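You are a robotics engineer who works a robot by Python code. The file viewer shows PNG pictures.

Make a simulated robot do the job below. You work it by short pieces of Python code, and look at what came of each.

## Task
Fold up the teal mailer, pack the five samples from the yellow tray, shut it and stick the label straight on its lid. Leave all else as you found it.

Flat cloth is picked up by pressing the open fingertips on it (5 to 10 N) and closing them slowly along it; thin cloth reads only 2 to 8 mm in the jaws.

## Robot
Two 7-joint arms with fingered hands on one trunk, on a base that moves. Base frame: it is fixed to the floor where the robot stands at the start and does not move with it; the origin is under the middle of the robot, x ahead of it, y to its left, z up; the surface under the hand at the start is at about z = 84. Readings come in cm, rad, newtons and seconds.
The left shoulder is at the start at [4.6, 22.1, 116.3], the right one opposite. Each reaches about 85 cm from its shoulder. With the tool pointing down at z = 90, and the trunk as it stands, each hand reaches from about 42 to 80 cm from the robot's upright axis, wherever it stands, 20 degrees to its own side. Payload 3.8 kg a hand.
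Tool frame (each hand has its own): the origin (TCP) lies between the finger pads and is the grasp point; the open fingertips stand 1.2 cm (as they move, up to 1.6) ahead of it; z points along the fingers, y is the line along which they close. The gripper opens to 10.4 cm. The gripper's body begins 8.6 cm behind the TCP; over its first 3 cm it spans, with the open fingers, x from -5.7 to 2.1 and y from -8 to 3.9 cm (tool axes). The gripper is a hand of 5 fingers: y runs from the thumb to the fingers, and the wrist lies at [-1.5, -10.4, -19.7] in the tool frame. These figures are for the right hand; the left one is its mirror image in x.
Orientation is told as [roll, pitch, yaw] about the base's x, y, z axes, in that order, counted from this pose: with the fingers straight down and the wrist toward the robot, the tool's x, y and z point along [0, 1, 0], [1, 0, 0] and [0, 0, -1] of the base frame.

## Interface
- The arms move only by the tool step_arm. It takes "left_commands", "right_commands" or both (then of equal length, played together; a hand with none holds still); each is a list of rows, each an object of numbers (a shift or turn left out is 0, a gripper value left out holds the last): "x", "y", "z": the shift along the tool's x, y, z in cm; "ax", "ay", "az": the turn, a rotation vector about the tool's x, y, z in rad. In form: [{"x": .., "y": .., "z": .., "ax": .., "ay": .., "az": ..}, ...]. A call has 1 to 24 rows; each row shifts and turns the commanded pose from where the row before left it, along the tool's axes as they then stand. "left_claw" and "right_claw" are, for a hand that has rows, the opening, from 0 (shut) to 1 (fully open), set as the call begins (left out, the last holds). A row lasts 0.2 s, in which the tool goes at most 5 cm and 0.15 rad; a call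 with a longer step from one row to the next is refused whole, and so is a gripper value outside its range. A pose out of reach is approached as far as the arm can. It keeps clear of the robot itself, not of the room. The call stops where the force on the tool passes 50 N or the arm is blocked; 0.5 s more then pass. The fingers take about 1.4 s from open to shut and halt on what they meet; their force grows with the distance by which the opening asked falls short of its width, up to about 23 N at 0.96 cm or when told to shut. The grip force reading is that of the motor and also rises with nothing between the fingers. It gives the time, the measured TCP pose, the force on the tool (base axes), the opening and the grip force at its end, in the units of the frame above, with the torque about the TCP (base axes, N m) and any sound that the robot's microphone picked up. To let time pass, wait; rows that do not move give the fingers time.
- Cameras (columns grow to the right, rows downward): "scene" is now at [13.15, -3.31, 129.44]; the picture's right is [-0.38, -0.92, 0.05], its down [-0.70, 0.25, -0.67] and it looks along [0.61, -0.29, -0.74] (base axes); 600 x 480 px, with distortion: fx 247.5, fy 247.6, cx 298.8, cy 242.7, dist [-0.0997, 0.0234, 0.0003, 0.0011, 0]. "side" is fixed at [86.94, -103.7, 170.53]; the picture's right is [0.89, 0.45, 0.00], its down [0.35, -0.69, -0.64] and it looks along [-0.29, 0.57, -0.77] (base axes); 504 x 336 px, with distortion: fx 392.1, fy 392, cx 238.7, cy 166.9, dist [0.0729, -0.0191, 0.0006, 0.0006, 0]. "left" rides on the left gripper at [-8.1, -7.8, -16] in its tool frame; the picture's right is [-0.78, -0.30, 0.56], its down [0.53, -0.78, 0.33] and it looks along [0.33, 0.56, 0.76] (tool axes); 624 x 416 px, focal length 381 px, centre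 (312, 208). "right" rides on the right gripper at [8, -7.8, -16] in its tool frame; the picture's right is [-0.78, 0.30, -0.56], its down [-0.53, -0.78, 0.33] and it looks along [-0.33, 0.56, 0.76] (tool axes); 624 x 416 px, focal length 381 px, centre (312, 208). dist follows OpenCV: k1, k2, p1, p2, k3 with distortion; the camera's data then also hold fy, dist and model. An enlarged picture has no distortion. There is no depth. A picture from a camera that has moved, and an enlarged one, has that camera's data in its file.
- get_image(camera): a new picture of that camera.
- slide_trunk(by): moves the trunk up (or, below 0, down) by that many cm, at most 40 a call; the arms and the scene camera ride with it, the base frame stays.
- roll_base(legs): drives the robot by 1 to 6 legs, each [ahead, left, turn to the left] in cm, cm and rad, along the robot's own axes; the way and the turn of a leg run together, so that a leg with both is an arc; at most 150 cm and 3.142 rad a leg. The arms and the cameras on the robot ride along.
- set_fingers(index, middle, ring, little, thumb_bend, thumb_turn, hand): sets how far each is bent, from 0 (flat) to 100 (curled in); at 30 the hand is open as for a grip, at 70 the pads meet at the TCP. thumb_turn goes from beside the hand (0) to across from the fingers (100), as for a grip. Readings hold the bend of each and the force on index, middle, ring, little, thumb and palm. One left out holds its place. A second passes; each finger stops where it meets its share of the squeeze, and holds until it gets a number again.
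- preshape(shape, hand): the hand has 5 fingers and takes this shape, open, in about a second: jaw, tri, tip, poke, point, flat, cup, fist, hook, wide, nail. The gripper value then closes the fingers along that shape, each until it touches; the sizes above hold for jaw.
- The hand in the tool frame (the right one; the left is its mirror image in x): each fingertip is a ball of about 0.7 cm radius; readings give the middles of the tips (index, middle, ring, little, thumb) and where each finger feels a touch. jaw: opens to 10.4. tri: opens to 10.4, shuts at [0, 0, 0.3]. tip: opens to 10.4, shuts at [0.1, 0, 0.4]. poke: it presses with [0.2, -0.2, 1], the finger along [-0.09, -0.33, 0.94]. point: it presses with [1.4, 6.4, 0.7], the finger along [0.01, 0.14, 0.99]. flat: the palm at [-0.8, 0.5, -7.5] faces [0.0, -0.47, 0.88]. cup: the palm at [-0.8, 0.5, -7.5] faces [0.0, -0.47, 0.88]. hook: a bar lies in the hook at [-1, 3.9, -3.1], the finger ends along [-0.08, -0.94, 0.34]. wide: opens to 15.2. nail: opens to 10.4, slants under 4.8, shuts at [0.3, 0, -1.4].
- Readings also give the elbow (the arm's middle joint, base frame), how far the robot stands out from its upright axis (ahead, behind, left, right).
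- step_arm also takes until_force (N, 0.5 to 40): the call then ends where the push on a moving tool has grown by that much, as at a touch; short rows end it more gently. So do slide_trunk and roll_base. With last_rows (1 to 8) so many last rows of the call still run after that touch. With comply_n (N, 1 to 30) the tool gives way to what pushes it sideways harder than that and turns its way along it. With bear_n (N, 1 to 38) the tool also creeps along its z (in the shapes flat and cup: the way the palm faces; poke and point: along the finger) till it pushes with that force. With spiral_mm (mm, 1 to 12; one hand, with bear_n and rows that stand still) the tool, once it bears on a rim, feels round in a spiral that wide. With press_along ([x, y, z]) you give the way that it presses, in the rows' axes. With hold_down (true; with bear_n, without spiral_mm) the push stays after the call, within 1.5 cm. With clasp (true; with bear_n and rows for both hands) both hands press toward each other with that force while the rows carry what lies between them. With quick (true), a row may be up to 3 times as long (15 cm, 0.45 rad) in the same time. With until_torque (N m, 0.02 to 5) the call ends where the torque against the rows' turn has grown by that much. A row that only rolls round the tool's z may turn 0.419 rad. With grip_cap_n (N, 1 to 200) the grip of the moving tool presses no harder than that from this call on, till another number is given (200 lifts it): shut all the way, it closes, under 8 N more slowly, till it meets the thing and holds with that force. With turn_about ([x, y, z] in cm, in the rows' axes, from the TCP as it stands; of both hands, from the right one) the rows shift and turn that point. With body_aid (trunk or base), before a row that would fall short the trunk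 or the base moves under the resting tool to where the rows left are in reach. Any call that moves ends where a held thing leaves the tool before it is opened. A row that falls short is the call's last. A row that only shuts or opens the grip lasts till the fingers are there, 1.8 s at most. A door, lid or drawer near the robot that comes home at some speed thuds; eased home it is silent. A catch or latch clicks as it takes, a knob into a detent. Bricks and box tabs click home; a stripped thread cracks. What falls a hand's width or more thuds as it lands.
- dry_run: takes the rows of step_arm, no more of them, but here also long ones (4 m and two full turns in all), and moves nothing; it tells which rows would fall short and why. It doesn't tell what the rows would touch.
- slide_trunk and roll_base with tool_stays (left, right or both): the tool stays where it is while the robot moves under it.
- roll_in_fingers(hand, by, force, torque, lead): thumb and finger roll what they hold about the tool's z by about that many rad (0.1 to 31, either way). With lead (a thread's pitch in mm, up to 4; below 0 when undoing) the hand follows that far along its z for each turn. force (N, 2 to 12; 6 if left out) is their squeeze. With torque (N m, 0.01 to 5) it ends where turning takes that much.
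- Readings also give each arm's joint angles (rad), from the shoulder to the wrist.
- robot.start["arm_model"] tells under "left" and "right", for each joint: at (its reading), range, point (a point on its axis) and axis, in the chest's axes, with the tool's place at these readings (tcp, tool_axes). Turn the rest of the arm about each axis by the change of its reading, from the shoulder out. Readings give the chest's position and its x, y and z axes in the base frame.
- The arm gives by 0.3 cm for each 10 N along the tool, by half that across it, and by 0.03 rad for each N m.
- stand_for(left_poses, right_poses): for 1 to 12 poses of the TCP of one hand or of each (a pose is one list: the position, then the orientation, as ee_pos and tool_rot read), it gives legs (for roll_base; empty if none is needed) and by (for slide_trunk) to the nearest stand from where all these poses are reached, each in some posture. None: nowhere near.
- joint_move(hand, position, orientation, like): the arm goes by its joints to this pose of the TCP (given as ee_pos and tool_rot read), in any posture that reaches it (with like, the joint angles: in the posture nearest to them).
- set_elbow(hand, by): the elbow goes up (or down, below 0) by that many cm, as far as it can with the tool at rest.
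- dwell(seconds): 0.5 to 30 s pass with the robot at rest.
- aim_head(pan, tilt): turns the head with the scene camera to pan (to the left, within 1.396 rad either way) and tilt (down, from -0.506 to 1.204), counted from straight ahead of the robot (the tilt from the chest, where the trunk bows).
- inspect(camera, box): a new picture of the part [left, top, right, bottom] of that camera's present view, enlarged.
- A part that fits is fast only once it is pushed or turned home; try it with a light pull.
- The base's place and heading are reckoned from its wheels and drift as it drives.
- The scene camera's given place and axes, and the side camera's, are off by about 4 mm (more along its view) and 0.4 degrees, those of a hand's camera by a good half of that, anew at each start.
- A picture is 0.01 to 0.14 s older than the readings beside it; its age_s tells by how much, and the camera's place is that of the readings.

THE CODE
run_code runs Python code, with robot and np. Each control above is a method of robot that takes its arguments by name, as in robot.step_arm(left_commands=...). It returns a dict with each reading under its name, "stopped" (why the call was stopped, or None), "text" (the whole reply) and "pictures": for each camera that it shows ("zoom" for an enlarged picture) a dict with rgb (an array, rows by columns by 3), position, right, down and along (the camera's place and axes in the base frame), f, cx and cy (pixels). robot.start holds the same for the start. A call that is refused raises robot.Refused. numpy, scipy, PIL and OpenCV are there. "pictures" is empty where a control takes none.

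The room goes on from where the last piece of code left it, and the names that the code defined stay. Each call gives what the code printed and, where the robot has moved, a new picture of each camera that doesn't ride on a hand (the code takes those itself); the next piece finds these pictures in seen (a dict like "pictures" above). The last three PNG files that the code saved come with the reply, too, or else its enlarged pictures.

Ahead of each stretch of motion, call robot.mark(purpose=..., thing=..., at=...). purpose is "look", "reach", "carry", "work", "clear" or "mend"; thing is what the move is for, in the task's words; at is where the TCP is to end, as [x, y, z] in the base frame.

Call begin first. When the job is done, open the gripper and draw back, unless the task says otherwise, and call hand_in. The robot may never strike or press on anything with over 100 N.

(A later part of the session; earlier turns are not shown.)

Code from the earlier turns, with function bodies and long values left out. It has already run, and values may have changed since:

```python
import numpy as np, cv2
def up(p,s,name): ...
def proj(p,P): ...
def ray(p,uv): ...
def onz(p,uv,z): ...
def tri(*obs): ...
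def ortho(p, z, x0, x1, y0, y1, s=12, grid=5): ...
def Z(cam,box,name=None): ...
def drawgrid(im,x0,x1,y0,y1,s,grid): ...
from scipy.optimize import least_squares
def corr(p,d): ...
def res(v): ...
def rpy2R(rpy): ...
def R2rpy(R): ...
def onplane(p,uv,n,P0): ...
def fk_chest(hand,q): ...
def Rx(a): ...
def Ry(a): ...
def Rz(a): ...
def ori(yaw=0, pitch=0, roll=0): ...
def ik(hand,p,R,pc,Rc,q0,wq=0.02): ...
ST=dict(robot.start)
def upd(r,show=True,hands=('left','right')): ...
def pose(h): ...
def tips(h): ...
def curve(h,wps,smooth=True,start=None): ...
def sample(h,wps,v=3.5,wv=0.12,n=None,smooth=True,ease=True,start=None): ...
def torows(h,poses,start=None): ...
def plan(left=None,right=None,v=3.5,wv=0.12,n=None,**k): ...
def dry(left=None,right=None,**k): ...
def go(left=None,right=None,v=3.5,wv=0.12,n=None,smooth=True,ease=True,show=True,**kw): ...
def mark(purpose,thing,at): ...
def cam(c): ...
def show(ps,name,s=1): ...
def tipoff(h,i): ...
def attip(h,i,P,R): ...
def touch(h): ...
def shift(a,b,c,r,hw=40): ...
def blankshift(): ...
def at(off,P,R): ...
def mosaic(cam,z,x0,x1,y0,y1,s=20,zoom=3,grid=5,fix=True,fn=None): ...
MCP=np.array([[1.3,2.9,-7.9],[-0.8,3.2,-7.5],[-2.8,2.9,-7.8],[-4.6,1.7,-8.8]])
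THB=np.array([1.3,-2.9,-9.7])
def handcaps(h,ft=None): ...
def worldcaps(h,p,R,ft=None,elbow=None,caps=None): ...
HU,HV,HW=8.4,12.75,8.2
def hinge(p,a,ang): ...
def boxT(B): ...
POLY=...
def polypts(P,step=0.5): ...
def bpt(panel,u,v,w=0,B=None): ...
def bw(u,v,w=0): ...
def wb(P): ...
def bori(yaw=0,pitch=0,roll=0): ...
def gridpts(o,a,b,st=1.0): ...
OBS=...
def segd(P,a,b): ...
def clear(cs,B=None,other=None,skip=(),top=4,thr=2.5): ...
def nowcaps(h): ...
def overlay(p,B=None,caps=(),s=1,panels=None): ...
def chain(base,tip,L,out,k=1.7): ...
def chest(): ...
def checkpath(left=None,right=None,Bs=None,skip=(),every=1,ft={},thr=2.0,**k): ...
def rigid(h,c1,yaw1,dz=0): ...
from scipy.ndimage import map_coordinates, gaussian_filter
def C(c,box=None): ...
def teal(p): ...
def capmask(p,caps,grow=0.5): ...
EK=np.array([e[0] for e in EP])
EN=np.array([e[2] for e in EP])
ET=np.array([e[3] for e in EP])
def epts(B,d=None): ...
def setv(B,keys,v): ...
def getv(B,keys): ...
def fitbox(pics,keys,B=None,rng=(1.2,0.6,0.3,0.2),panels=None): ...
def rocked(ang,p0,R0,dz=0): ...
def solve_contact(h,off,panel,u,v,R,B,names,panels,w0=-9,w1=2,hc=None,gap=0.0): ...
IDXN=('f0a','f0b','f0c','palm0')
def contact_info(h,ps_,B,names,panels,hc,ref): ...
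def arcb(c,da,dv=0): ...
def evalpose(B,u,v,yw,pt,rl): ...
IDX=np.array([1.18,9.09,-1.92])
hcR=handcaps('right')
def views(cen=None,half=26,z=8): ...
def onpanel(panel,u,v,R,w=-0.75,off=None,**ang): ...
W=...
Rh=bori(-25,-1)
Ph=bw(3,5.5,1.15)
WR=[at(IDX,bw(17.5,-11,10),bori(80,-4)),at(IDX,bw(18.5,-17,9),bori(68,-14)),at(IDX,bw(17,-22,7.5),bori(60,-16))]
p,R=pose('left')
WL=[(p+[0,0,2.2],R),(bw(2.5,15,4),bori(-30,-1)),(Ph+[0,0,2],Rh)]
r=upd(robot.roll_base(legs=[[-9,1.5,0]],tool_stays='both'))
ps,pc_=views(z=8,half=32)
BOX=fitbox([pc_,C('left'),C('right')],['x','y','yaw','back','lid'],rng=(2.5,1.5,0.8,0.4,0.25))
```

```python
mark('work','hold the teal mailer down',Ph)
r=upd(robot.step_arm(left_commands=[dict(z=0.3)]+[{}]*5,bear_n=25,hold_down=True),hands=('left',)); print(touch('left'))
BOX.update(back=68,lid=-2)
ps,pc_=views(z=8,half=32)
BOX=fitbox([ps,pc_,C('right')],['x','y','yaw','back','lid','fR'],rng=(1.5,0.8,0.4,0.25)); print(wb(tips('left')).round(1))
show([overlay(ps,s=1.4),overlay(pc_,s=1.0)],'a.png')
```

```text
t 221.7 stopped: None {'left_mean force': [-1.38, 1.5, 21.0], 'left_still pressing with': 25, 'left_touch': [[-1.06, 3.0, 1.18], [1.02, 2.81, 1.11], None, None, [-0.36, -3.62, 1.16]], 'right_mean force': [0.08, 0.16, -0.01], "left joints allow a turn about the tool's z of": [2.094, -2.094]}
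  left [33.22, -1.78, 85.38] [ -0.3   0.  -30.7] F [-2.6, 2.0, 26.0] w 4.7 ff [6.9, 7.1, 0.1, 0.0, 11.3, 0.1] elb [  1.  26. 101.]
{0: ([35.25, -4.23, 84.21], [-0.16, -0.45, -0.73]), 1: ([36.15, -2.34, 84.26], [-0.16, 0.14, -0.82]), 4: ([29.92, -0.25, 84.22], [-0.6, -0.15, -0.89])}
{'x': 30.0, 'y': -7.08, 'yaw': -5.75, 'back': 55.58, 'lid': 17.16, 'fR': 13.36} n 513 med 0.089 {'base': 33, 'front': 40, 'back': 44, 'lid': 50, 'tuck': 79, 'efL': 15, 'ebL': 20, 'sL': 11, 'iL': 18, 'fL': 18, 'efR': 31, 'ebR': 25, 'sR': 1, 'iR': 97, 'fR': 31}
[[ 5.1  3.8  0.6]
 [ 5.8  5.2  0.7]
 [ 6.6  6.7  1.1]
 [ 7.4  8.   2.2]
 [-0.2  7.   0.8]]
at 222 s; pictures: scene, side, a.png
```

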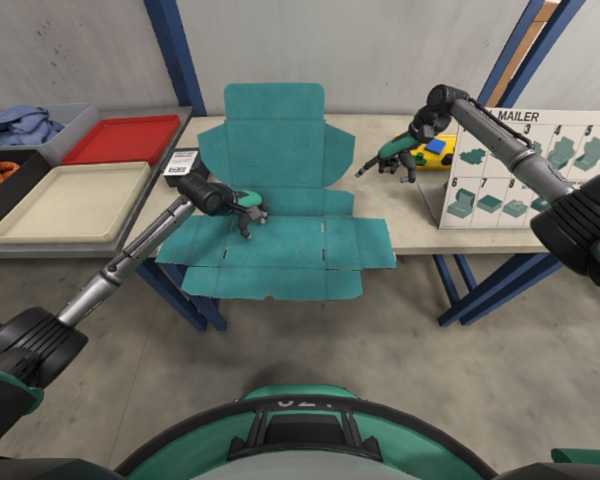

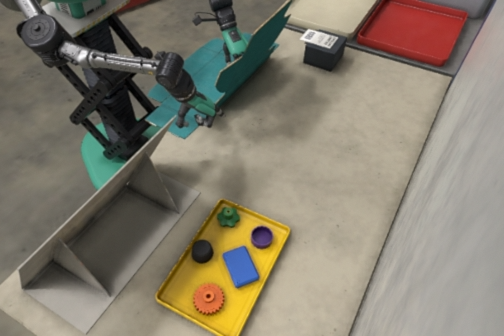

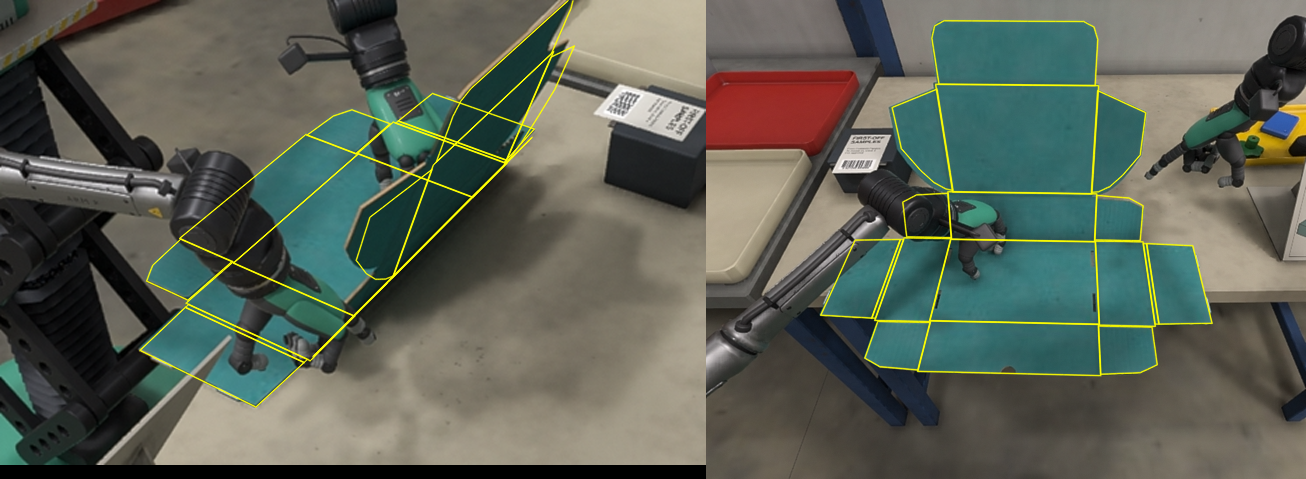

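```python
def silh(p,B):
    T=boxT(B); m=np.zeros(p['rgb'].shape[:2],np.uint8)
    for k,P in POLY.items():
        P=np.array(P,float); W=np.c_[P,np.full(len(P),-0.05)]@T[k][:3,:3].T+T[k][:3,3]
        d=(W-p['position'])@p['along']
        if d.min()<1.0:
            Q=[]
            for i in range(len(W)):
                a,b,da,db=W[i],W[(i+1)%len(W)],d[i]-1,d[(i+1)%len(W)]-1
                if da>0: Q.append(a)
                if da*db<0: Q.append(a+(b-a)*da/(da-db))
            if len(Q)<3: continue
            W=np.array(Q)
        cv2.fillPoly(m,[np.round(np.clip(proj(p,W),-2e4,2e4)*8).astype(np.int32)],1,cv2.LINE_8,3)
    return m
def fitbox(pics,keys,B=None,rng=(1.2,0.6,0.3,0.2),panels=None,quiet=False):
    B=dict(B or BOX); caps=nowcaps('left')+nowcaps('right'); TM=[(teal(p),capmask(p,caps)) for p in pics]
    for rg in rng:
        W=epts(B); Wn=epts(B,0.1*EN); Wt=epts(B,0.1*ET); ob=[]
        for p,(t,m) in zip(pics,TM):
            sm=silh(p,B)
            d=(W-p['position'])@p['along']; uv=proj(p,W); tt=proj(p,Wt)-uv; nn=proj(p,Wn)-uv
            n=np.c_[tt[:,1],-tt[:,0]]; n/=np.linalg.norm(n,axis=1)[:,None]+1e-9; n*=np.sign((n*nn).sum(1))[:,None]
            H,Wd=t.shape
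            for i in range(len(W)):
                if d[i]<3 or not(4<uv[i,0]<Wd-5 and 4<uv[i,1]<H-5) or m[int(uv[i,1]),int(uv[i,0])] or (panels and EK[i] not in panels): continue
                o=np.round(uv[i]+2.0*n[i]).astype(int)
                if sm[o[1],o[0]]: continue
                sc_=p['f']/d[i]; Lp_=max(rg*sc_,3)+3; s=np.arange(-Lp_,Lp_+.1,0.5); q=uv[i]+s[:,None]*n[i]
                pr=map_coordinates(t,[q[:,1],q[:,0]],order=1,mode='nearest')
                if pr[:4].mean()<0.7 or pr[-4:].mean()>0.3: continue
                cr=np.where((pr[:-1]>=0.5)&(pr[1:]<0.5))[0]
                if len(cr)!=1: continue
                j=cr[0]; ob.append((p,i,uv[i]+n[i]*(s[j]+0.5*(pr[j]-0.5)/(pr[j]-pr[j+1])),n[i],sc_))
        v0=getv(B,keys); grp=[[o for o in ob if o[0] is p] for p in pics]
        G=[(p,np.array([o[1] for o in g]),np.array([o[2] for o in g]),np.array([o[3] for o in g]),np.array([o[4] for o in g])) for p,g in zip(pics,grp) if g]
        def f(v):
            W=epts(setv(B,keys,v)); return np.r_[np.concatenate([((proj(p,W[i])-u)*n).sum(1)/s for p,i,u,n,s in G]),0.01*(v-v0)]
        s=least_squares(f,v0,loss='cauchy',f_scale=max(0.08,rg/4)); B=setv(B,keys,s.x)
    cnt={k:int(sum(EK[o[1]]==k for o in ob)) for k in POLY}
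    if not quiet: print({k:round(float(a),2) for k,a in zip(keys,s.x)},'n',len(ob),'med',np.median(abs(s.fun)).round(3))
    B['_cnt']=cnt
    return B
BOX.update(back=68,lid=-1)
BOX=fitbox([ps,pc_,C('right')],['x','y','yaw','back','lid','fR','fL'],rng=(1.5,0.8,0.4,0.25)); print(BOX['_cnt'])
show([overlay(ps,s=1.4),overlay(pc_,s=1.0)],'a.png')
```

```text
{'x': 29.99, 'y': -7.06, 'yaw': -5.73, 'back': 69.43, 'lid': -1.59, 'fR': 21.69, 'fL': -0.29} n 460 med 0.1
{'base': 34, 'front': 40, 'back': 34, 'lid': 2, 'tuck': 79, 'efL': 15, 'ebL': 8, 'sL': 11, 'pL': 0, 'iL': 18, 'fL': 32, 'efR': 31, 'ebR': 31, 'sR': 0, 'pR': 0, 'iR': 97, 'fR': 28}
at 222 s; pictures: a.png
```

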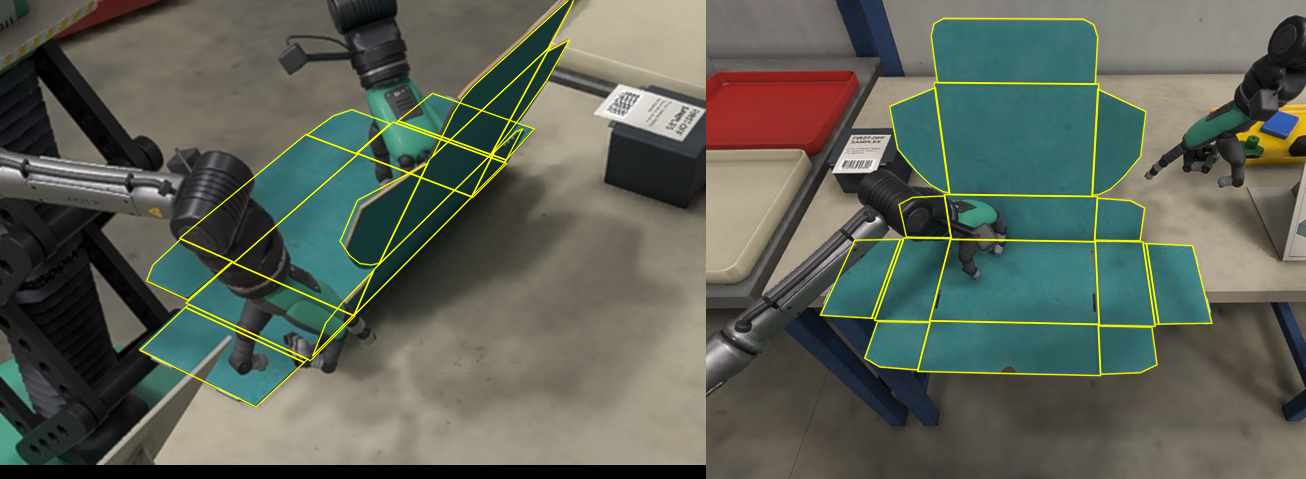

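```python
def earpose(name,phi,wall,R,h=4.0,s=5.9,w=-0.85,off=None):
    sg=1 if name[-1]=='L' else -1; bk=name[1]=='b'
    B=dict(BOX,**{name:phi,('back' if bk else 'front'):wall})
    return at(IDX if off is None else off,bpt(name,(1 if bk else -1)*(HU+h),sg*(12.62+s),w,B),R),B
seq=[(0,69.4,66,-1.7,5.6),(12,76,66,-1.3,5.6),(40,82,64,-0.9,5.8),(70,80,64,-0.8,5.9),(100,73,62,-0.8,5.9),(128,66,60,-0.8,5.9)]
W=[];BS=[]
for phi,wl,yw,w,s_ in seq:
    ps_,B=earpose('ebR',phi,wl,bori(yw,-12),w=w,s=s_); W.append(ps_); BS.append(B)
    q,e,el,wr=ik('right',*ps_,*chest(),np.array(ST['right_joint angles']))
    print(phi,round(e,1),wb(ps_[0]+ps_[1]@IDX).round(1),clear(worldcaps('right',*ps_,elbow=el,caps=hcR),B,other=nowcaps('left'),thr=3,top=5))
W0=[at(IDX,bw(13.5,-21,4.6),bori(64,-13))]
dry(right=W0+W)
```

```text
0 0.0 [ 11.4 -18.2   3.1] [(-0.9, 'f0b', 'ebR'), (2.8, 'f0c', 'table')]
12 0.0 [  9.5 -18.4   3.9] [(-0.8, 'f0b', 'ebR')]
40 0.0 [  5.9 -17.6   4.4] [(-0.3, 'f0b', 'ebR')]
70 0.0 [  3.9 -15.4   4.9] [(-0.2, 'f0c', 'ebR')]
100 0.0 [  3.9 -12.4   5.6] [(-0.2, 'f0c', 'ebR')]
128 0.0 [ 5.3 -9.6  5.7] [(-0.2, 'f0c', 'ebR')]
8 rows: every row is in reach
right fingertips at the last pose, as now bent (base frame): [[34.6, -17.2, 90.1], [31.0, -25.5, 94.7], [32.3, -26.6, 95.6], [33.2, -27.2, 96.2], [28.5, -27.2, 92.1]]
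at 222 s; pictures: scene, side
```

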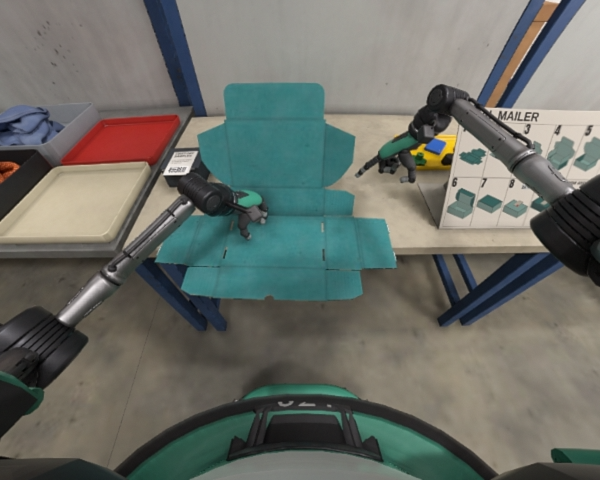

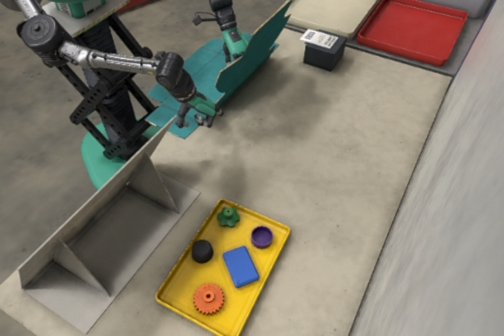

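```python
seq=[(0,69.4,68,-2.2,5.4),(12,76,68,-1.5,5.4),(40,82,66,-0.9,5.7),(70,80,64,-0.8,5.9),(100,73,62,-0.75,5.9),(128,66,60,-0.7,5.9)]
W=[earpose('ebR',phi,wl,bori(yw,-4),w=w,s=s_)[0] for phi,wl,yw,w,s_ in seq]
W0=[at(IDX,bw(14.5,-20.5,4.2),bori(66,-8))]
checkpath(right=W0+W,skip=('ebR',),thr=2.5,every=2)
mark('work','fold in the right back ear',W[-1][0])
go(right=W0+W,v=1.7,until_force=7); print(touch('right'))
ps,pc_=views(z=5,half=20); Rp=C('right')
BOX.update(ebR=125,back=68)
show([overlay(pc_,s=1.1),overlay(Rp,s=1.1)],'a.png')
```

```text
t 233.1 stopped: None {'left_still pressing with': 25, 'left_touch': [[-0.99, 3.2, 1.18], [0.87, 3.03, 1.26], None, None, [-0.35, -3.55, 1.25]], 'right_touch': [[1.4, 10.16, -2.06], None, None, None, None], "right joints allow a turn about the tool's z of": [3.316, -2.443]}
  right [30.16, -25.34, 88.88] [ 0.1  3.8 54.2] F [-0.8, -0.7, -0.3] w 10.52 ff [0.6, 0.1, 0.0, 0.0, 0.0, 0.1] elb [ -1. -52. 108.]
{0: ([35.04, -16.19, 90.26], [0.22, 0.77, -0.05])}
at 233 s; pictures: scene, side, a.png
```

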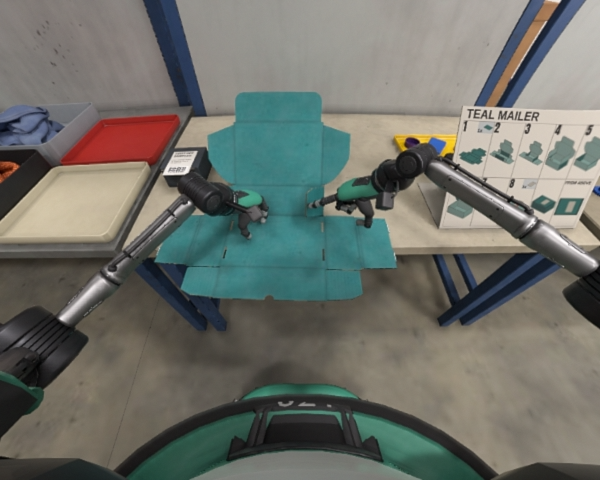

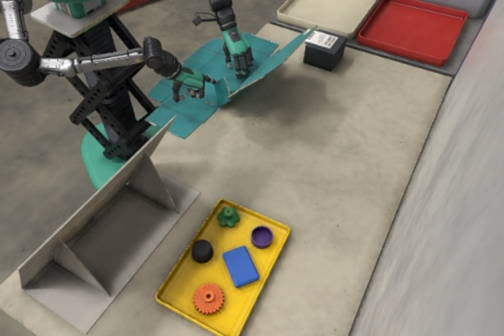

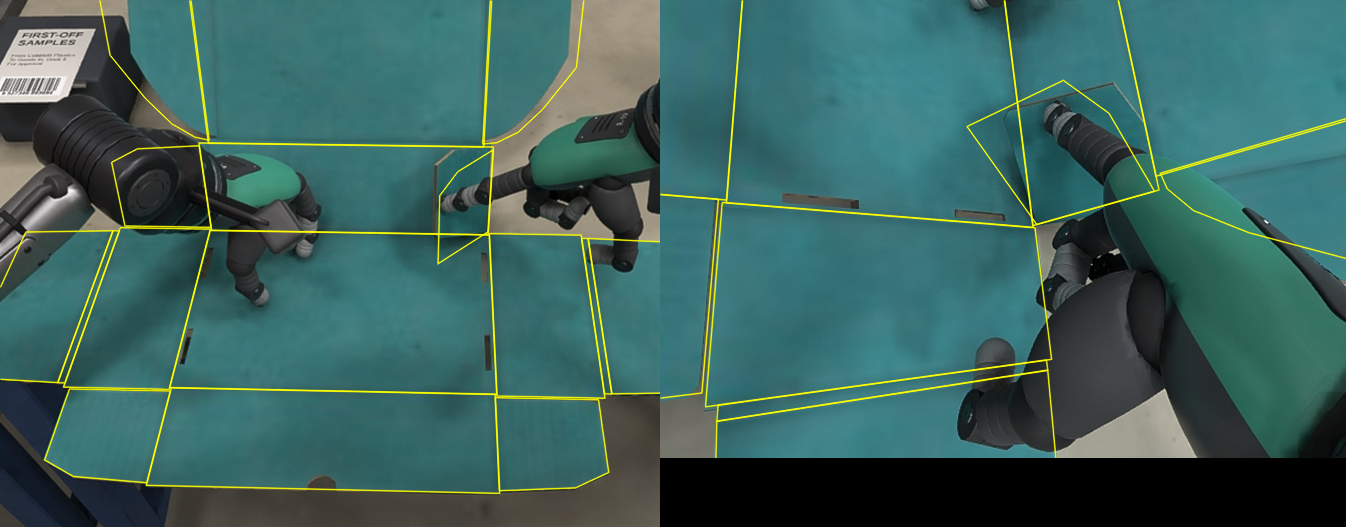

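```python
def fitpts(obs,keys,B=None):
    B=dict(B or BOX); v0=getv(B,keys)
    def f(v):
        Bv=setv(B,keys,v); r=[]
        for p,panel,u,v_,uv in obs:
            P=bpt(panel,u,v_,-0.1,Bv); r+=list((proj(p,P)-np.array(uv,float))*((P-p['position'])@p['along'])/p['f'])
        return np.r_[r,0.002*(v-v0)]
    s=least_squares(f,v0); print({k:round(float(a),1) for k,a in zip(keys,s.x)},'res',s.fun[:2*len(obs)].round(2)); return setv(B,keys,s.x)
BOX.update(back=50,ebR=118)
a,b=views(z=8,half=32)
BOX=fitbox([a,b],['x','y','yaw','back','lid'],rng=(3,1.5,0.8,0.4,0.25))
BOX=fitpts([(Rp,'ebR',8.85,-20.5,(343/1.1,117/1.1)),(Rp,'ebR',16.0,-18.05,(453/1.1,84/1.1))],['ebR'])
show([overlay(a,s=1.3),overlay(Rp,s=1.1)],'a.png')
```

```text
{'x': 29.91, 'y': -7.02, 'yaw': -5.73, 'back': 49.71, 'lid': 0.12} n 397 med 0.074
{'ebR': 143.0} res [ 0.24 -0.88  1.48  1.69]
at 233 s; pictures: a.png
```

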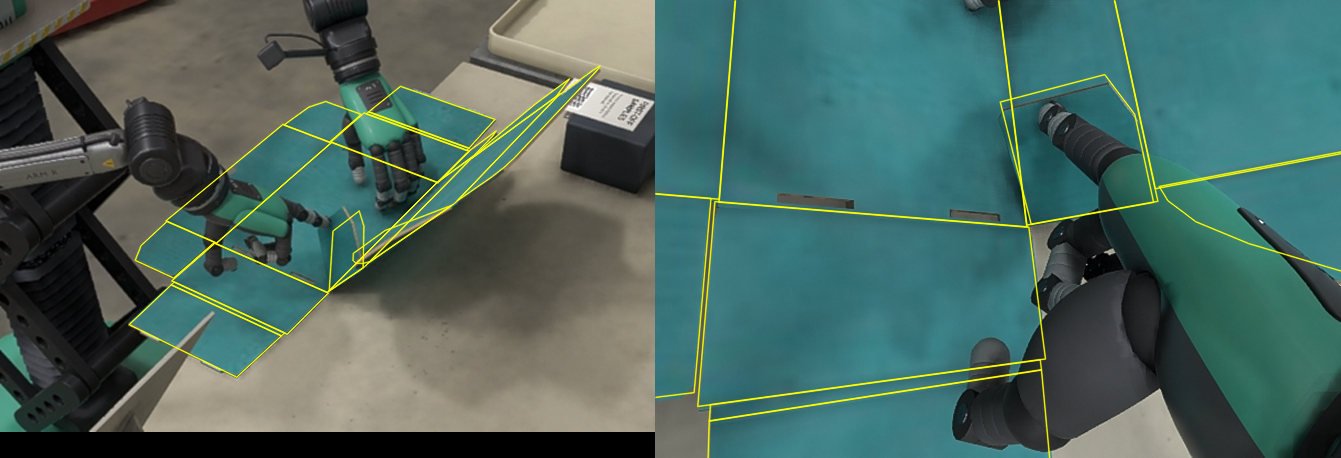

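```python
BOX=fitpts([(Rp,'ebR',8.85,-20.5,(343/1.1,117/1.1)),(Rp,'ebR',14.75,-20.55,(453/1.1,84/1.1)),(a,'ebR',14.75,-20.55,(343/1.3,207/1.3)),(a,'ebR',8.85,-20.5,(319/1.3,230/1.3))],['ebR'])
r=upd(robot.dwell(seconds=1),hands=('right',))
show([overlay(a,s=1.3),overlay(Rp,s=1.1)],'a.png')
```

```text
{'ebR': 128.4} res [-0.03 -0.3  -0.03 -0.08 -0.01 -0.01 -0.15 -0.32]
t 234.4 stopped: None {'left_mean force': [0.78, -0.22, 24.61], 'left_still pressing with': 25, 'left_touch': [[-1.03, 3.18, 1.15], [0.93, 2.92, 1.18], None, None, [-0.42, -3.44, 1.18]], 'right_mean force': [-0.43, -0.46, 0.17], 'right_touch': [[2.02, 10.12, -1.91], None, None, None, None]}
  right [30.16, -25.33, 88.89] [ 0.1  3.8 54.1] F [-0.6, -0.3, 0.2] w 10.52 ff [0.4, 0.2, 0.1, 0.0, 0.0, 0.0] elb [ -1. -52. 108.]
at 234 s; pictures: scene, side, a.png
```

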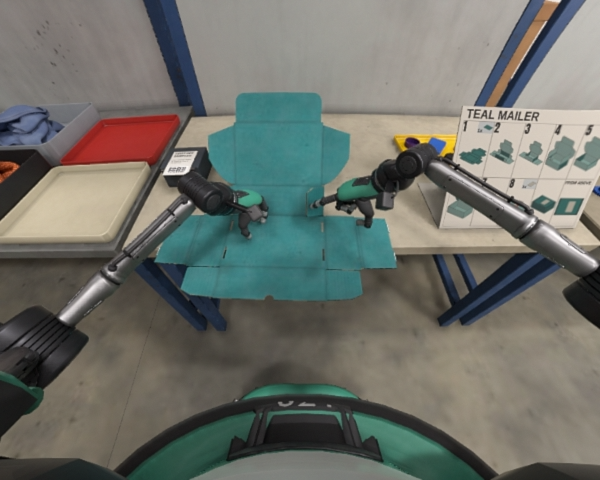

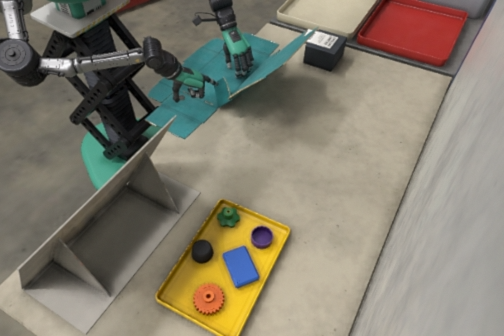

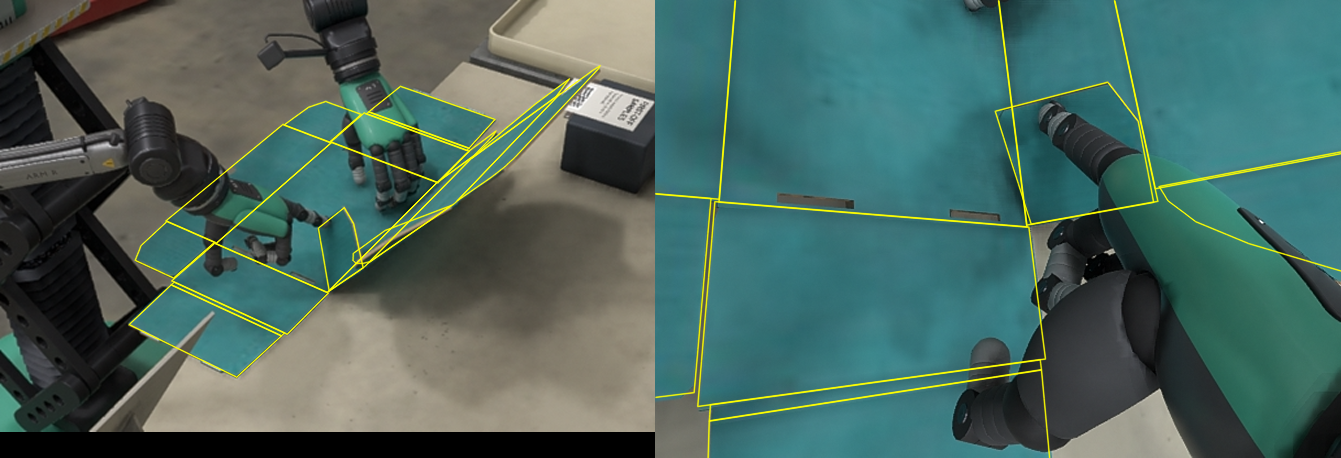

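```python
W=[earpose('ebR',phi,wl,bori(yw,-4),w=w,s=s_,h=h_)[0] for phi,wl,yw,w,s_,h_ in [(100,62,61,-0.9,6.2,3.5),(65,69,62,-1.2,6.3,3.8)]]+[at(IDX,bw(2,-21,6),bori(58,-3))]
mark('clear','right back ear',W[-1][0])
go(right=W,v=2.5,show=False)
a,b=views(z=8,half=32); Rp=C('right'); pc_=views(z=5,half=20)[1]
BOX.update(back=65,ebR=72)
BOX=fitbox([a,b],['x','y','yaw','back','lid'],rng=(3,1.5,0.8,0.4,0.25))
show([overlay(pc_,s=1.1),overlay(Rp,s=1.1)],'a.png')
FW=[]
for th,yw,pt,u in [(0,45,3,-15.3),(15,45,5,-15),(35,45,5,-14.7),(60,45,3,-14.6),(85,45,0,-14.6),(108,45,-6,-14.6),(128,45,-12,-14.6)]:
    B=dict(BOX,front=th); R=bori(yw,pt)
    ps_,w=solve_contact('right',IDX,'front',u,-5,R,B,IDXN,('front',),hc=hcR,gap=-0.1); FW.append(ps_)
    q,e,el,wr=ik('right',*ps_,*chest(),np.array(ST['right_joint angles']))
    print(th,round(w,1),round(e,1),wb(ps_[0]+ps_[1]@IDX).round(1),clear(worldcaps('right',*ps_,elbow=el,caps=hcR),B,other=nowcaps('left'),thr=3,top=5),clear(nowcaps('left'),B,skip=('base','table','back','lid','ebL'),top=1))
PRE=[at(IDX,bw(-11,-15,5),bori(52,0)),at(IDX,bw(-18.3,-8.5,1.5),bori(46,3)),at(IDX,bw(-17.6,-6.5,-2.4),bori(45,3))]
checkpath(right=PRE,thr=2); dry(right=PRE+FW)
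```

```text
{'x': 29.89, 'y': -7.02, 'yaw': -5.7, 'back': 48.92, 'lid': 0.05} n 389 med 0.073
0 -4.1 0.0 [-15.3  -5.   -4.1] [(-0.7, 'f3a', 'efR'), (-0.4, 'f2a', 'front')] []
15 -2.8 0.0 [-15.5  -5.   -1. ] [(-0.2, 'f3a', 'efR'), (-0.1, 'f0b', 'front')] []
35 -2.0 0.0 [-14.7  -5.    2. ] [(-0.1, 'f0b', 'front'), (0.1, 'f3a', 'efR')] []
60 -1.1 0.0 [-12.5  -5.    4.8] [(-0.1, 'f0b', 'front'), (0.3, 'f3a', 'efR')] []
85 -0.8 0.0 [-9.8 -5.   6.1] [(-0.1, 'f0c', 'front'), (0.9, 'f3a', 'efR')] []
108 -0.8 0.0 [-7.2 -5.   6.1] [(-0.1, 'f0c', 'front'), (1.8, 'f3a', 'efR')] []
128 -0.7 0.0 [-5.2 -5.   5.3] [(-0.1, 'f0c', 'front'), (2.6, 'f3a', 'efR')] [(1.4, 'tha', 'front')]
  row 7 right short 0.7 [-0.33  0.86 -0.4   2.51  0.48 -1.    0.08]
8 right [(1.3, 'f0c', 'front')]
9 right [(0.7, 'f0c', 'front')]
10 right [(1.0, 'f0b', 'front'), (1.7, 'f3a', 'efR')]
18 rows: right hand would fall short: row 8 (row 8: joint 4 at its end (1 is at the shoulder); short by 1.5 cm and 0.017 rad; another posture of the arm reaches the last pose; with body_aid the robot looks for a place from which the rows are in reach)
right fingertips at the last pose, as now bent (base frame): [[24.3, -11.2, 89.7], [18.8, -18.4, 94.4], [19.7, -19.7, 95.2], [20.4, -20.5, 95.9], [15.9, -19.4, 91.7]]
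at 236 s; pictures: scene, side, a.png
```

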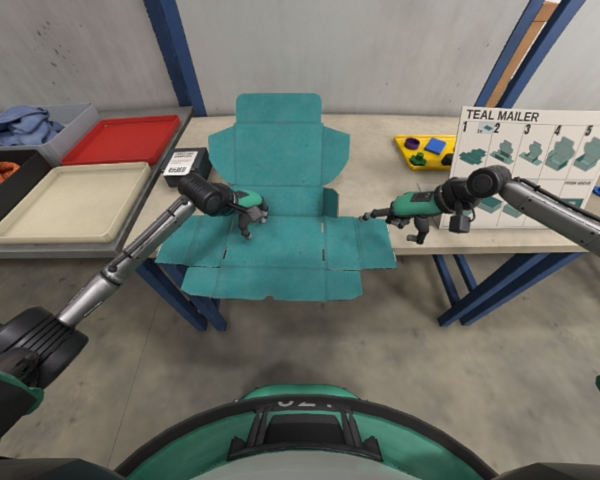

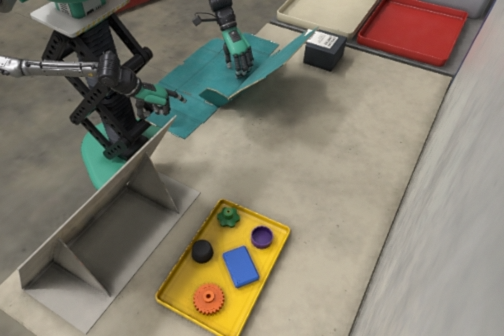

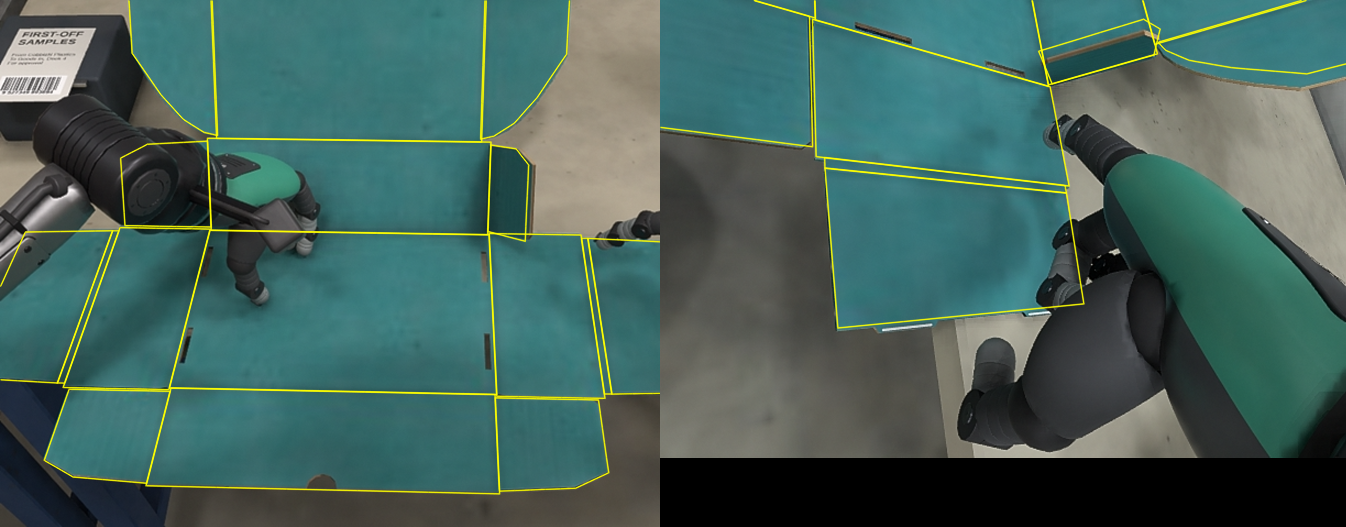

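```python
import inspect as _i
print(BOX)
print(pose('left'),pose('right'))
```

```text
{'c': array([29.887, -7.018, 84.35 ]), 'yaw': np.float64(-0.09945627061478282), 'tilt': 0, 'front': 0, 'back': np.float64(48.91821444046335), 'lid': np.float64(0.05010048628871108), 'tuck': 0, 'efL': 0, 'efR': 0, 'ebL': 0, 'ebR': 72, 'sL': 0, 'sR': 0, 'pL': 0, 'pR': 0, 'iL': 0, 'iR': 0, 'fL': np.float64(-0.29085774577846335), 'fR': np.float64(21.685541739056625), 'ue': -4.1, '_cnt': {'base': 2, 'front': 65, 'back': 8, 'lid': 11, 'tuck': 80, 'efL': 16, 'ebL': 1, 'sL': 0, 'pL': 0, 'iL': 27, 'fL': 32, 'efR': 19, 'ebR': 23, 'sR': 17, 'pR': 0, 'iR': 54, 'fR': 34}}
(array([33.44, -1.82, 85.49]), array([[ 0.51 ,  0.86 ,  0.003],
       [ 0.86 , -0.51 , -0.004],
       [-0.002,  0.005, -1.   ]])) (array([ 25.02, -36.33,  88.79]), array([[-0.788,  0.615, -0.033],
       [ 0.616,  0.787, -0.042],
       [ 0.   , -0.053, -0.999]]))
at 236 s; pictures: none, as the robot has not moved
```

```python
vs=views(half=30)
show([overlay(vs[0]),overlay(vs[1])],'a.png',1.3)
show([C('side'),C('scene')],'b.png',1.3)
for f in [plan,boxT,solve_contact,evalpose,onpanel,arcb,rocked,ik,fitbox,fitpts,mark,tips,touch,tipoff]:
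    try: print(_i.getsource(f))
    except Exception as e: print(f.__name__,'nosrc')
print(POLY); print(OBS.keys()); print(MCP,THB)
print(PRE[:3] if 'PRE' in globals() else None)
print({k:v for k,v in ST.items() if k not in('text',)})
```

```text
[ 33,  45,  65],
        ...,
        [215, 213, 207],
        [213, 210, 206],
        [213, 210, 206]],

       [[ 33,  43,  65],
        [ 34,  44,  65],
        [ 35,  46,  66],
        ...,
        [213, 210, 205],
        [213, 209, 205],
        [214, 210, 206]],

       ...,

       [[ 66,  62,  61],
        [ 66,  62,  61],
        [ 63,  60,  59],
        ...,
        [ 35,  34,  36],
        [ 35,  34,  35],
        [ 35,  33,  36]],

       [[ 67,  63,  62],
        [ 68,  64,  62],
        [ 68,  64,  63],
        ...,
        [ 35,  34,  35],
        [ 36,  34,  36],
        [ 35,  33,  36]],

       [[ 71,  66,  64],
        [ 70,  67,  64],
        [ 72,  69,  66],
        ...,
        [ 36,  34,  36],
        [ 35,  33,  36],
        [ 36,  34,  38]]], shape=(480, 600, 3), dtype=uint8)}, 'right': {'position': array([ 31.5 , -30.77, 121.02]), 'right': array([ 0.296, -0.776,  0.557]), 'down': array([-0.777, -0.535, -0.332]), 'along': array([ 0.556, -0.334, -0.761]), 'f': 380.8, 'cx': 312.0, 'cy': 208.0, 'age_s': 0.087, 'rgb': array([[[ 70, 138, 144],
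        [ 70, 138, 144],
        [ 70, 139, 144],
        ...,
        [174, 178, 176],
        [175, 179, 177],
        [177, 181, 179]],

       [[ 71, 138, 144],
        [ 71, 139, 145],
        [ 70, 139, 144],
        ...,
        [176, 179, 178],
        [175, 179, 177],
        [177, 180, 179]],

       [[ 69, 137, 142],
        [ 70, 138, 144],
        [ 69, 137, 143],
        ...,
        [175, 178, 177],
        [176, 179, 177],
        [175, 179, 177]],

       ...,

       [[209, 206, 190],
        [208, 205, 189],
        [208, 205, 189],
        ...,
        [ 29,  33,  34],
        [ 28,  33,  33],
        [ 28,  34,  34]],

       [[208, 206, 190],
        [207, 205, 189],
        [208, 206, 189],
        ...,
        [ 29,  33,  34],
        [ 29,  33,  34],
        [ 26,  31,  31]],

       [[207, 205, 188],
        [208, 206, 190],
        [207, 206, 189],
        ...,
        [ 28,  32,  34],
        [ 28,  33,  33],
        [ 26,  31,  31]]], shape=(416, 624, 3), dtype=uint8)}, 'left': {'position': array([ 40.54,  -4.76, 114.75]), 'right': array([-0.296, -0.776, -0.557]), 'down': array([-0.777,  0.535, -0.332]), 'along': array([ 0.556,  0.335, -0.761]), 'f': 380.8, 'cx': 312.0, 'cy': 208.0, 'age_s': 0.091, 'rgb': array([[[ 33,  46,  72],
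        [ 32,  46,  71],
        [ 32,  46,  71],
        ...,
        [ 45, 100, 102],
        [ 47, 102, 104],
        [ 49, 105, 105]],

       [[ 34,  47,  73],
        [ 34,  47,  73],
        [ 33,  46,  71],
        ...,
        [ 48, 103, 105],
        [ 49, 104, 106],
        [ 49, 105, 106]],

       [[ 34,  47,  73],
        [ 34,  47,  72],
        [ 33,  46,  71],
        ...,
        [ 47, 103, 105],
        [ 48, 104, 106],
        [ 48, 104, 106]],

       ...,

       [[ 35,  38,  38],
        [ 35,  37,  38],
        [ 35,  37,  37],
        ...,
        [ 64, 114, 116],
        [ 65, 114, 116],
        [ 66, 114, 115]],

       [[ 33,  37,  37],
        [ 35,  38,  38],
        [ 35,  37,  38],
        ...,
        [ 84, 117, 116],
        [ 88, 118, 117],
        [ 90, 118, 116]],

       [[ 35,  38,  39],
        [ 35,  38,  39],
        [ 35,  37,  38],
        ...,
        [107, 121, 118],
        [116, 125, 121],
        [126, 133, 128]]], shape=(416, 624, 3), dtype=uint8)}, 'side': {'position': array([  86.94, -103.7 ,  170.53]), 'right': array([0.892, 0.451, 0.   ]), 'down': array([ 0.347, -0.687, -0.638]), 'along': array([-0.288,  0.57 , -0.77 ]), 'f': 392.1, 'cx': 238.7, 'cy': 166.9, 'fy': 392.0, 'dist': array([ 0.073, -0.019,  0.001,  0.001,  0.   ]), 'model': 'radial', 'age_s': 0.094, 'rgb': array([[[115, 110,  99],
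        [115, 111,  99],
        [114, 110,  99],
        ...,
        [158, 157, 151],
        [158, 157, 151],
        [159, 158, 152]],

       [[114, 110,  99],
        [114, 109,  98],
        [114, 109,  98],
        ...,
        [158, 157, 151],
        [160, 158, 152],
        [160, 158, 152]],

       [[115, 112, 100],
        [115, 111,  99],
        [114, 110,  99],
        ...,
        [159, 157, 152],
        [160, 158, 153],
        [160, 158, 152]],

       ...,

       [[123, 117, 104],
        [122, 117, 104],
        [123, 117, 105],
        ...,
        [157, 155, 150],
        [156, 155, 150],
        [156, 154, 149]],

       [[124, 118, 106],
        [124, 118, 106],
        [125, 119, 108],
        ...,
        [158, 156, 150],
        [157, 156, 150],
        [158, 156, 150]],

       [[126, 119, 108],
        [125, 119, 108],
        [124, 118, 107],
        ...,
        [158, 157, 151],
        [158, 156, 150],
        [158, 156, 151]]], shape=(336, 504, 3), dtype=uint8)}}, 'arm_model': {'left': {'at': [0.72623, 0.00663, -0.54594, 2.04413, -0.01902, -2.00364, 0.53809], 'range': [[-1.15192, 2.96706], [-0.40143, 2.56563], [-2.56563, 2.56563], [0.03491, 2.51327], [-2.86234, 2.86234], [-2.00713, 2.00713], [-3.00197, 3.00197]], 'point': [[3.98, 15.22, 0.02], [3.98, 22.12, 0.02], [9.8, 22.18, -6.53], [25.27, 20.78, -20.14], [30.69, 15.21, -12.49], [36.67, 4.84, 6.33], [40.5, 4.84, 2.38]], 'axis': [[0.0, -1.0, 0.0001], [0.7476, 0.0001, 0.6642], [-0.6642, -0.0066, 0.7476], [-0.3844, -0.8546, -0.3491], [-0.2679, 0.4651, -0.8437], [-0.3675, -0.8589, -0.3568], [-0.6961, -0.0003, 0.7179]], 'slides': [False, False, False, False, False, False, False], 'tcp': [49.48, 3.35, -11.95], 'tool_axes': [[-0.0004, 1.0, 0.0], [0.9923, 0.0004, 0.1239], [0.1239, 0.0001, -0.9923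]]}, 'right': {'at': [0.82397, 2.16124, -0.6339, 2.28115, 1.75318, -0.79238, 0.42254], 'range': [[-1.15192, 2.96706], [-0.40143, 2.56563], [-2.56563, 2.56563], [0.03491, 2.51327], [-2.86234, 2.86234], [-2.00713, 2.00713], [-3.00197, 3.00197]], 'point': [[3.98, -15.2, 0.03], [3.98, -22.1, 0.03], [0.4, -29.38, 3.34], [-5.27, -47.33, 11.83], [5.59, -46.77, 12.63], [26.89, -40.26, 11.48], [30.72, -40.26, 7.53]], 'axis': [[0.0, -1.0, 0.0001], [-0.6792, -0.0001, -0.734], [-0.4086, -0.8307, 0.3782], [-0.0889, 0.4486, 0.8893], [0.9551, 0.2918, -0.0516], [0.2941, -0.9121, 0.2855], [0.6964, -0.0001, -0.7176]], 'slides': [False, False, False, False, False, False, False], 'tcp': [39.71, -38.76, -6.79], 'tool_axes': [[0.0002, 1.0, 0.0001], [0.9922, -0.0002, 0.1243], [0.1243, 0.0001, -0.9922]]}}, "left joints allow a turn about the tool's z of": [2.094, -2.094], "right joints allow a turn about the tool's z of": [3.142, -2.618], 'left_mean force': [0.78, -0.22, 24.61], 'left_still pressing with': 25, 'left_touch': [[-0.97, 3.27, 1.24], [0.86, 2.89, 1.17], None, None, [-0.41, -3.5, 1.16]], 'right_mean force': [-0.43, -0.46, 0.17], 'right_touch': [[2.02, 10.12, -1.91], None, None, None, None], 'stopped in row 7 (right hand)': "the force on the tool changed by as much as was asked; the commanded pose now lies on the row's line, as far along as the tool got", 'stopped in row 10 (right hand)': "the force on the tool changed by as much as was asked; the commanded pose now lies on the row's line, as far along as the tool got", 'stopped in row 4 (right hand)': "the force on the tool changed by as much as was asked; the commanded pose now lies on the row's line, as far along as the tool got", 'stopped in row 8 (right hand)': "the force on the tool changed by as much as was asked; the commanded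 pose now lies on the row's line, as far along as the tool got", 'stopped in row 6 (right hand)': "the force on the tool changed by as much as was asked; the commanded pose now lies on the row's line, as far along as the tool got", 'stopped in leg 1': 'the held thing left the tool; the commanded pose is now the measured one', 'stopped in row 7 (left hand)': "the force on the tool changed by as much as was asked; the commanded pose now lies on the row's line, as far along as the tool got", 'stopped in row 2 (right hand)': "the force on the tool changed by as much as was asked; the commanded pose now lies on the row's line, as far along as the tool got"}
at 236 s; pictures: a.png, b.png
```

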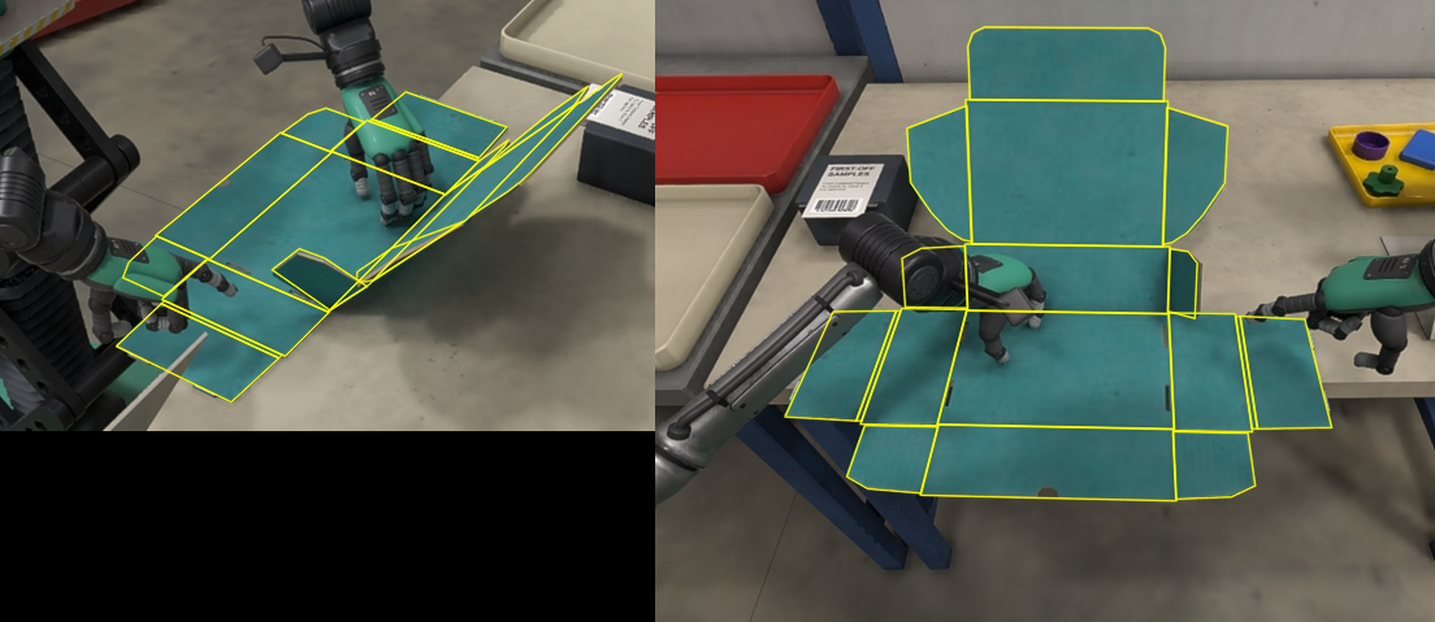

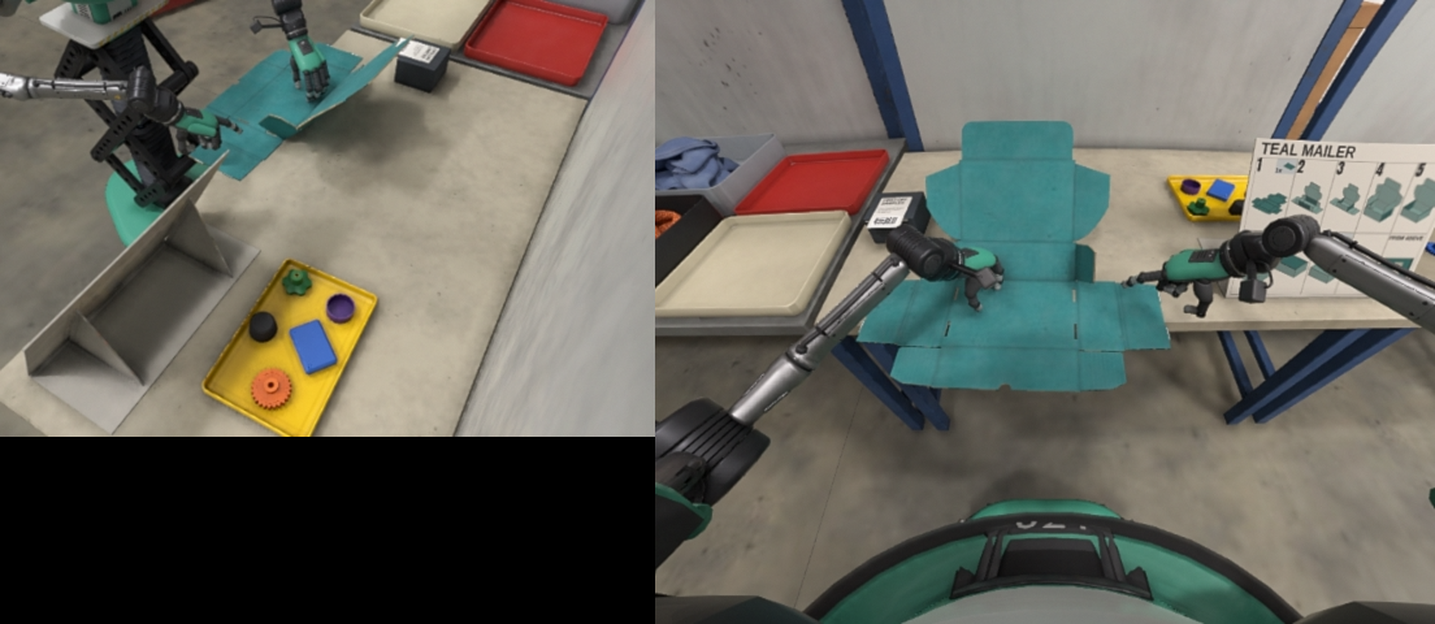

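```python
for nm in('PRE','FW'):
    print(nm)
    for p,R in globals()[nm]:
        print(wb(p+R@np.array(IDX)).round(1), (Rz(-BOX['yaw'])@R).round(2).tolist())
for k,v in ST.items():
    if k.startswith(('left','right','chest','base','trunk','robot')) and not isinstance(v,dict): print(k,v)
print([k for k in ST.keys()])
```

```text
PRE
[-11. -15.   5.] [[-0.79, 0.62, 0.0], [0.62, 0.79, 0.0], [0.0, 0.0, -1.0]]
[-18.3  -8.5   1.5] [[-0.72, 0.69, 0.04], [0.69, 0.72, 0.04], [0.0, 0.05, -1.0]]
[-17.6  -6.5  -2.4] [[-0.71, 0.71, 0.04], [0.71, 0.71, 0.04], [0.0, 0.05, -1.0]]
FW
[-15.3  -5.   -4.1] [[-0.71, 0.71, 0.04], [0.71, 0.71, 0.04], [0.0, 0.05, -1.0]]
[-15.5  -5.   -1. ] [[-0.71, 0.7, 0.06], [0.71, 0.7, 0.06], [0.0, 0.09, -1.0]]
[-14.7  -5.    2. ] [[-0.71, 0.7, 0.06], [0.71, 0.7, 0.06], [0.0, 0.09, -1.0]]
[-12.5  -5.    4.8] [[-0.71, 0.71, 0.04], [0.71, 0.71, 0.04], [0.0, 0.05, -1.0]]
[-9.8 -5.   6.1] [[-0.71, 0.71, 0.0], [0.71, 0.71, 0.0], [0.0, 0.0, -1.0]]
[-7.2 -5.   6.1] [[-0.71, 0.7, -0.07], [0.71, 0.7, -0.07], [0.0, -0.1, -0.99]]
[-5.2 -5.   5.3] [[-0.71, 0.69, -0.15], [0.71, 0.69, -0.15], [0.0, -0.21, -0.98]]
left_ee_pos [33.44, -1.82, 85.49]
left_tool_rot [-0.002, -0.005, -0.535]
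left_force [1.5, -1.2, 24.4]
left_moment [-0.19, -0.21, 0.01]
left_gripper_width 4.67
left_grasp_force 0.1
left_shape jaw
left_bend [51.0, 52.0, 52.0, 52.0, 52.0, 100.0]
left_finger forces [9.3, 7.6, 0.1, 0.0, 7.7, 0.0]
left_fingertips [[-0.63, 3.16, 0.43], [1.07, 3.17, 0.37], [2.84, 3.11, -0.03], [4.19, 3.31, -1.24], [0.02, -3.16, 0.28]]
left_joint angles [0.581, 0.606, -0.693, 1.761, 0.634, -1.131, 0.25]
left_elbow [-0.03, 26.02, 100.73]
right_ee_pos [25.02, -36.33, 88.79]
right_tool_rot [0.0, 0.053, 0.907]
right_force [0.1, 0.3, -0.2]
right_moment [0.02, -0.04, -0.02]
right_gripper_width 10.33
right_grasp_force 0.0
right_shape fingers
right_bend [5.0, 93.0, 95.0, 96.0, 45.0, 100.0]
right_finger forces [0.0, 0.1, 0.0, 0.0, 0.1, 0.0]
right_fingertips [[1.11, 9.19, -1.94], [-0.95, -0.44, -4.74], [-2.51, -0.76, -5.57], [-3.62, -0.82, -6.05], [0.17, -2.63, -1.49]]
right_joint angles [0.822, 1.133, -0.953, 1.822, 1.487, -0.965, -0.48]
right_elbow [-8.99, -58.43, 112.23]
trunk travel left (down, up) [-29.1, 16.6]
robot x, y, heading [-19.86, -9.66, -0.074]
chest position [-20.87, -9.81, 121.95]
chest axes [[0.9946, -0.0753, -0.0712], [0.0755, 0.9971, 0.0005], [0.071, -0.0058, 0.9975]]
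left joints allow a turn about the tool's z of [2.094, -2.094]
right joints allow a turn about the tool's z of [3.142, -2.618]
left_mean force [0.78, -0.22, 24.61]
left_still pressing with 25
left_touch [[-0.97, 3.27, 1.24], [0.86, 2.89, 1.17], None, None, [-0.41, -3.5, 1.16]]
right_mean force [-0.43, -0.46, 0.17]
right_touch [[2.02, 10.12, -1.91], None, None, None, None]
['stopped', 'text', 'clock', 'left_ee_pos', 'left_tool_rot', 'left_force', 'left_moment', 'left_gripper_width', 'left_grasp_force', 'left_shape', 'left_bend', 'left_finger forces', 'left_fingertips', 'left_joint angles', 'left_elbow', 'right_ee_pos', 'right_tool_rot', 'right_force', 'right_moment', 'right_gripper_width', 'right_grasp_force', 'right_shape', 'right_bend', 'right_finger forces', 'right_fingertips', 'right_joint angles', 'right_elbow', 'trunk travel left (down, up)', 'robot x, y, heading', 'stands out', 'chest position', 'chest axes', 'head pan, tilt', 'pictures', 'arm_model', "left joints allow a turn about the tool's z of", "right joints allow a turn about the tool's z of", 'left_mean force', 'left_still pressing with', 'left_touch', 'right_mean force', 'right_touch', 'stopped in row 7 (right hand)', 'stopped in row 10 (right hand)', 'stopped in row 4 (right hand)', 'stopped in row 8 (right hand)', 'stopped in row 6 (right hand)', 'stopped in leg 1', 'stopped in row 7 (left hand)', 'stopped in row 2 (right hand)']
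at 236 s; pictures: none, as the robot has not moved
```

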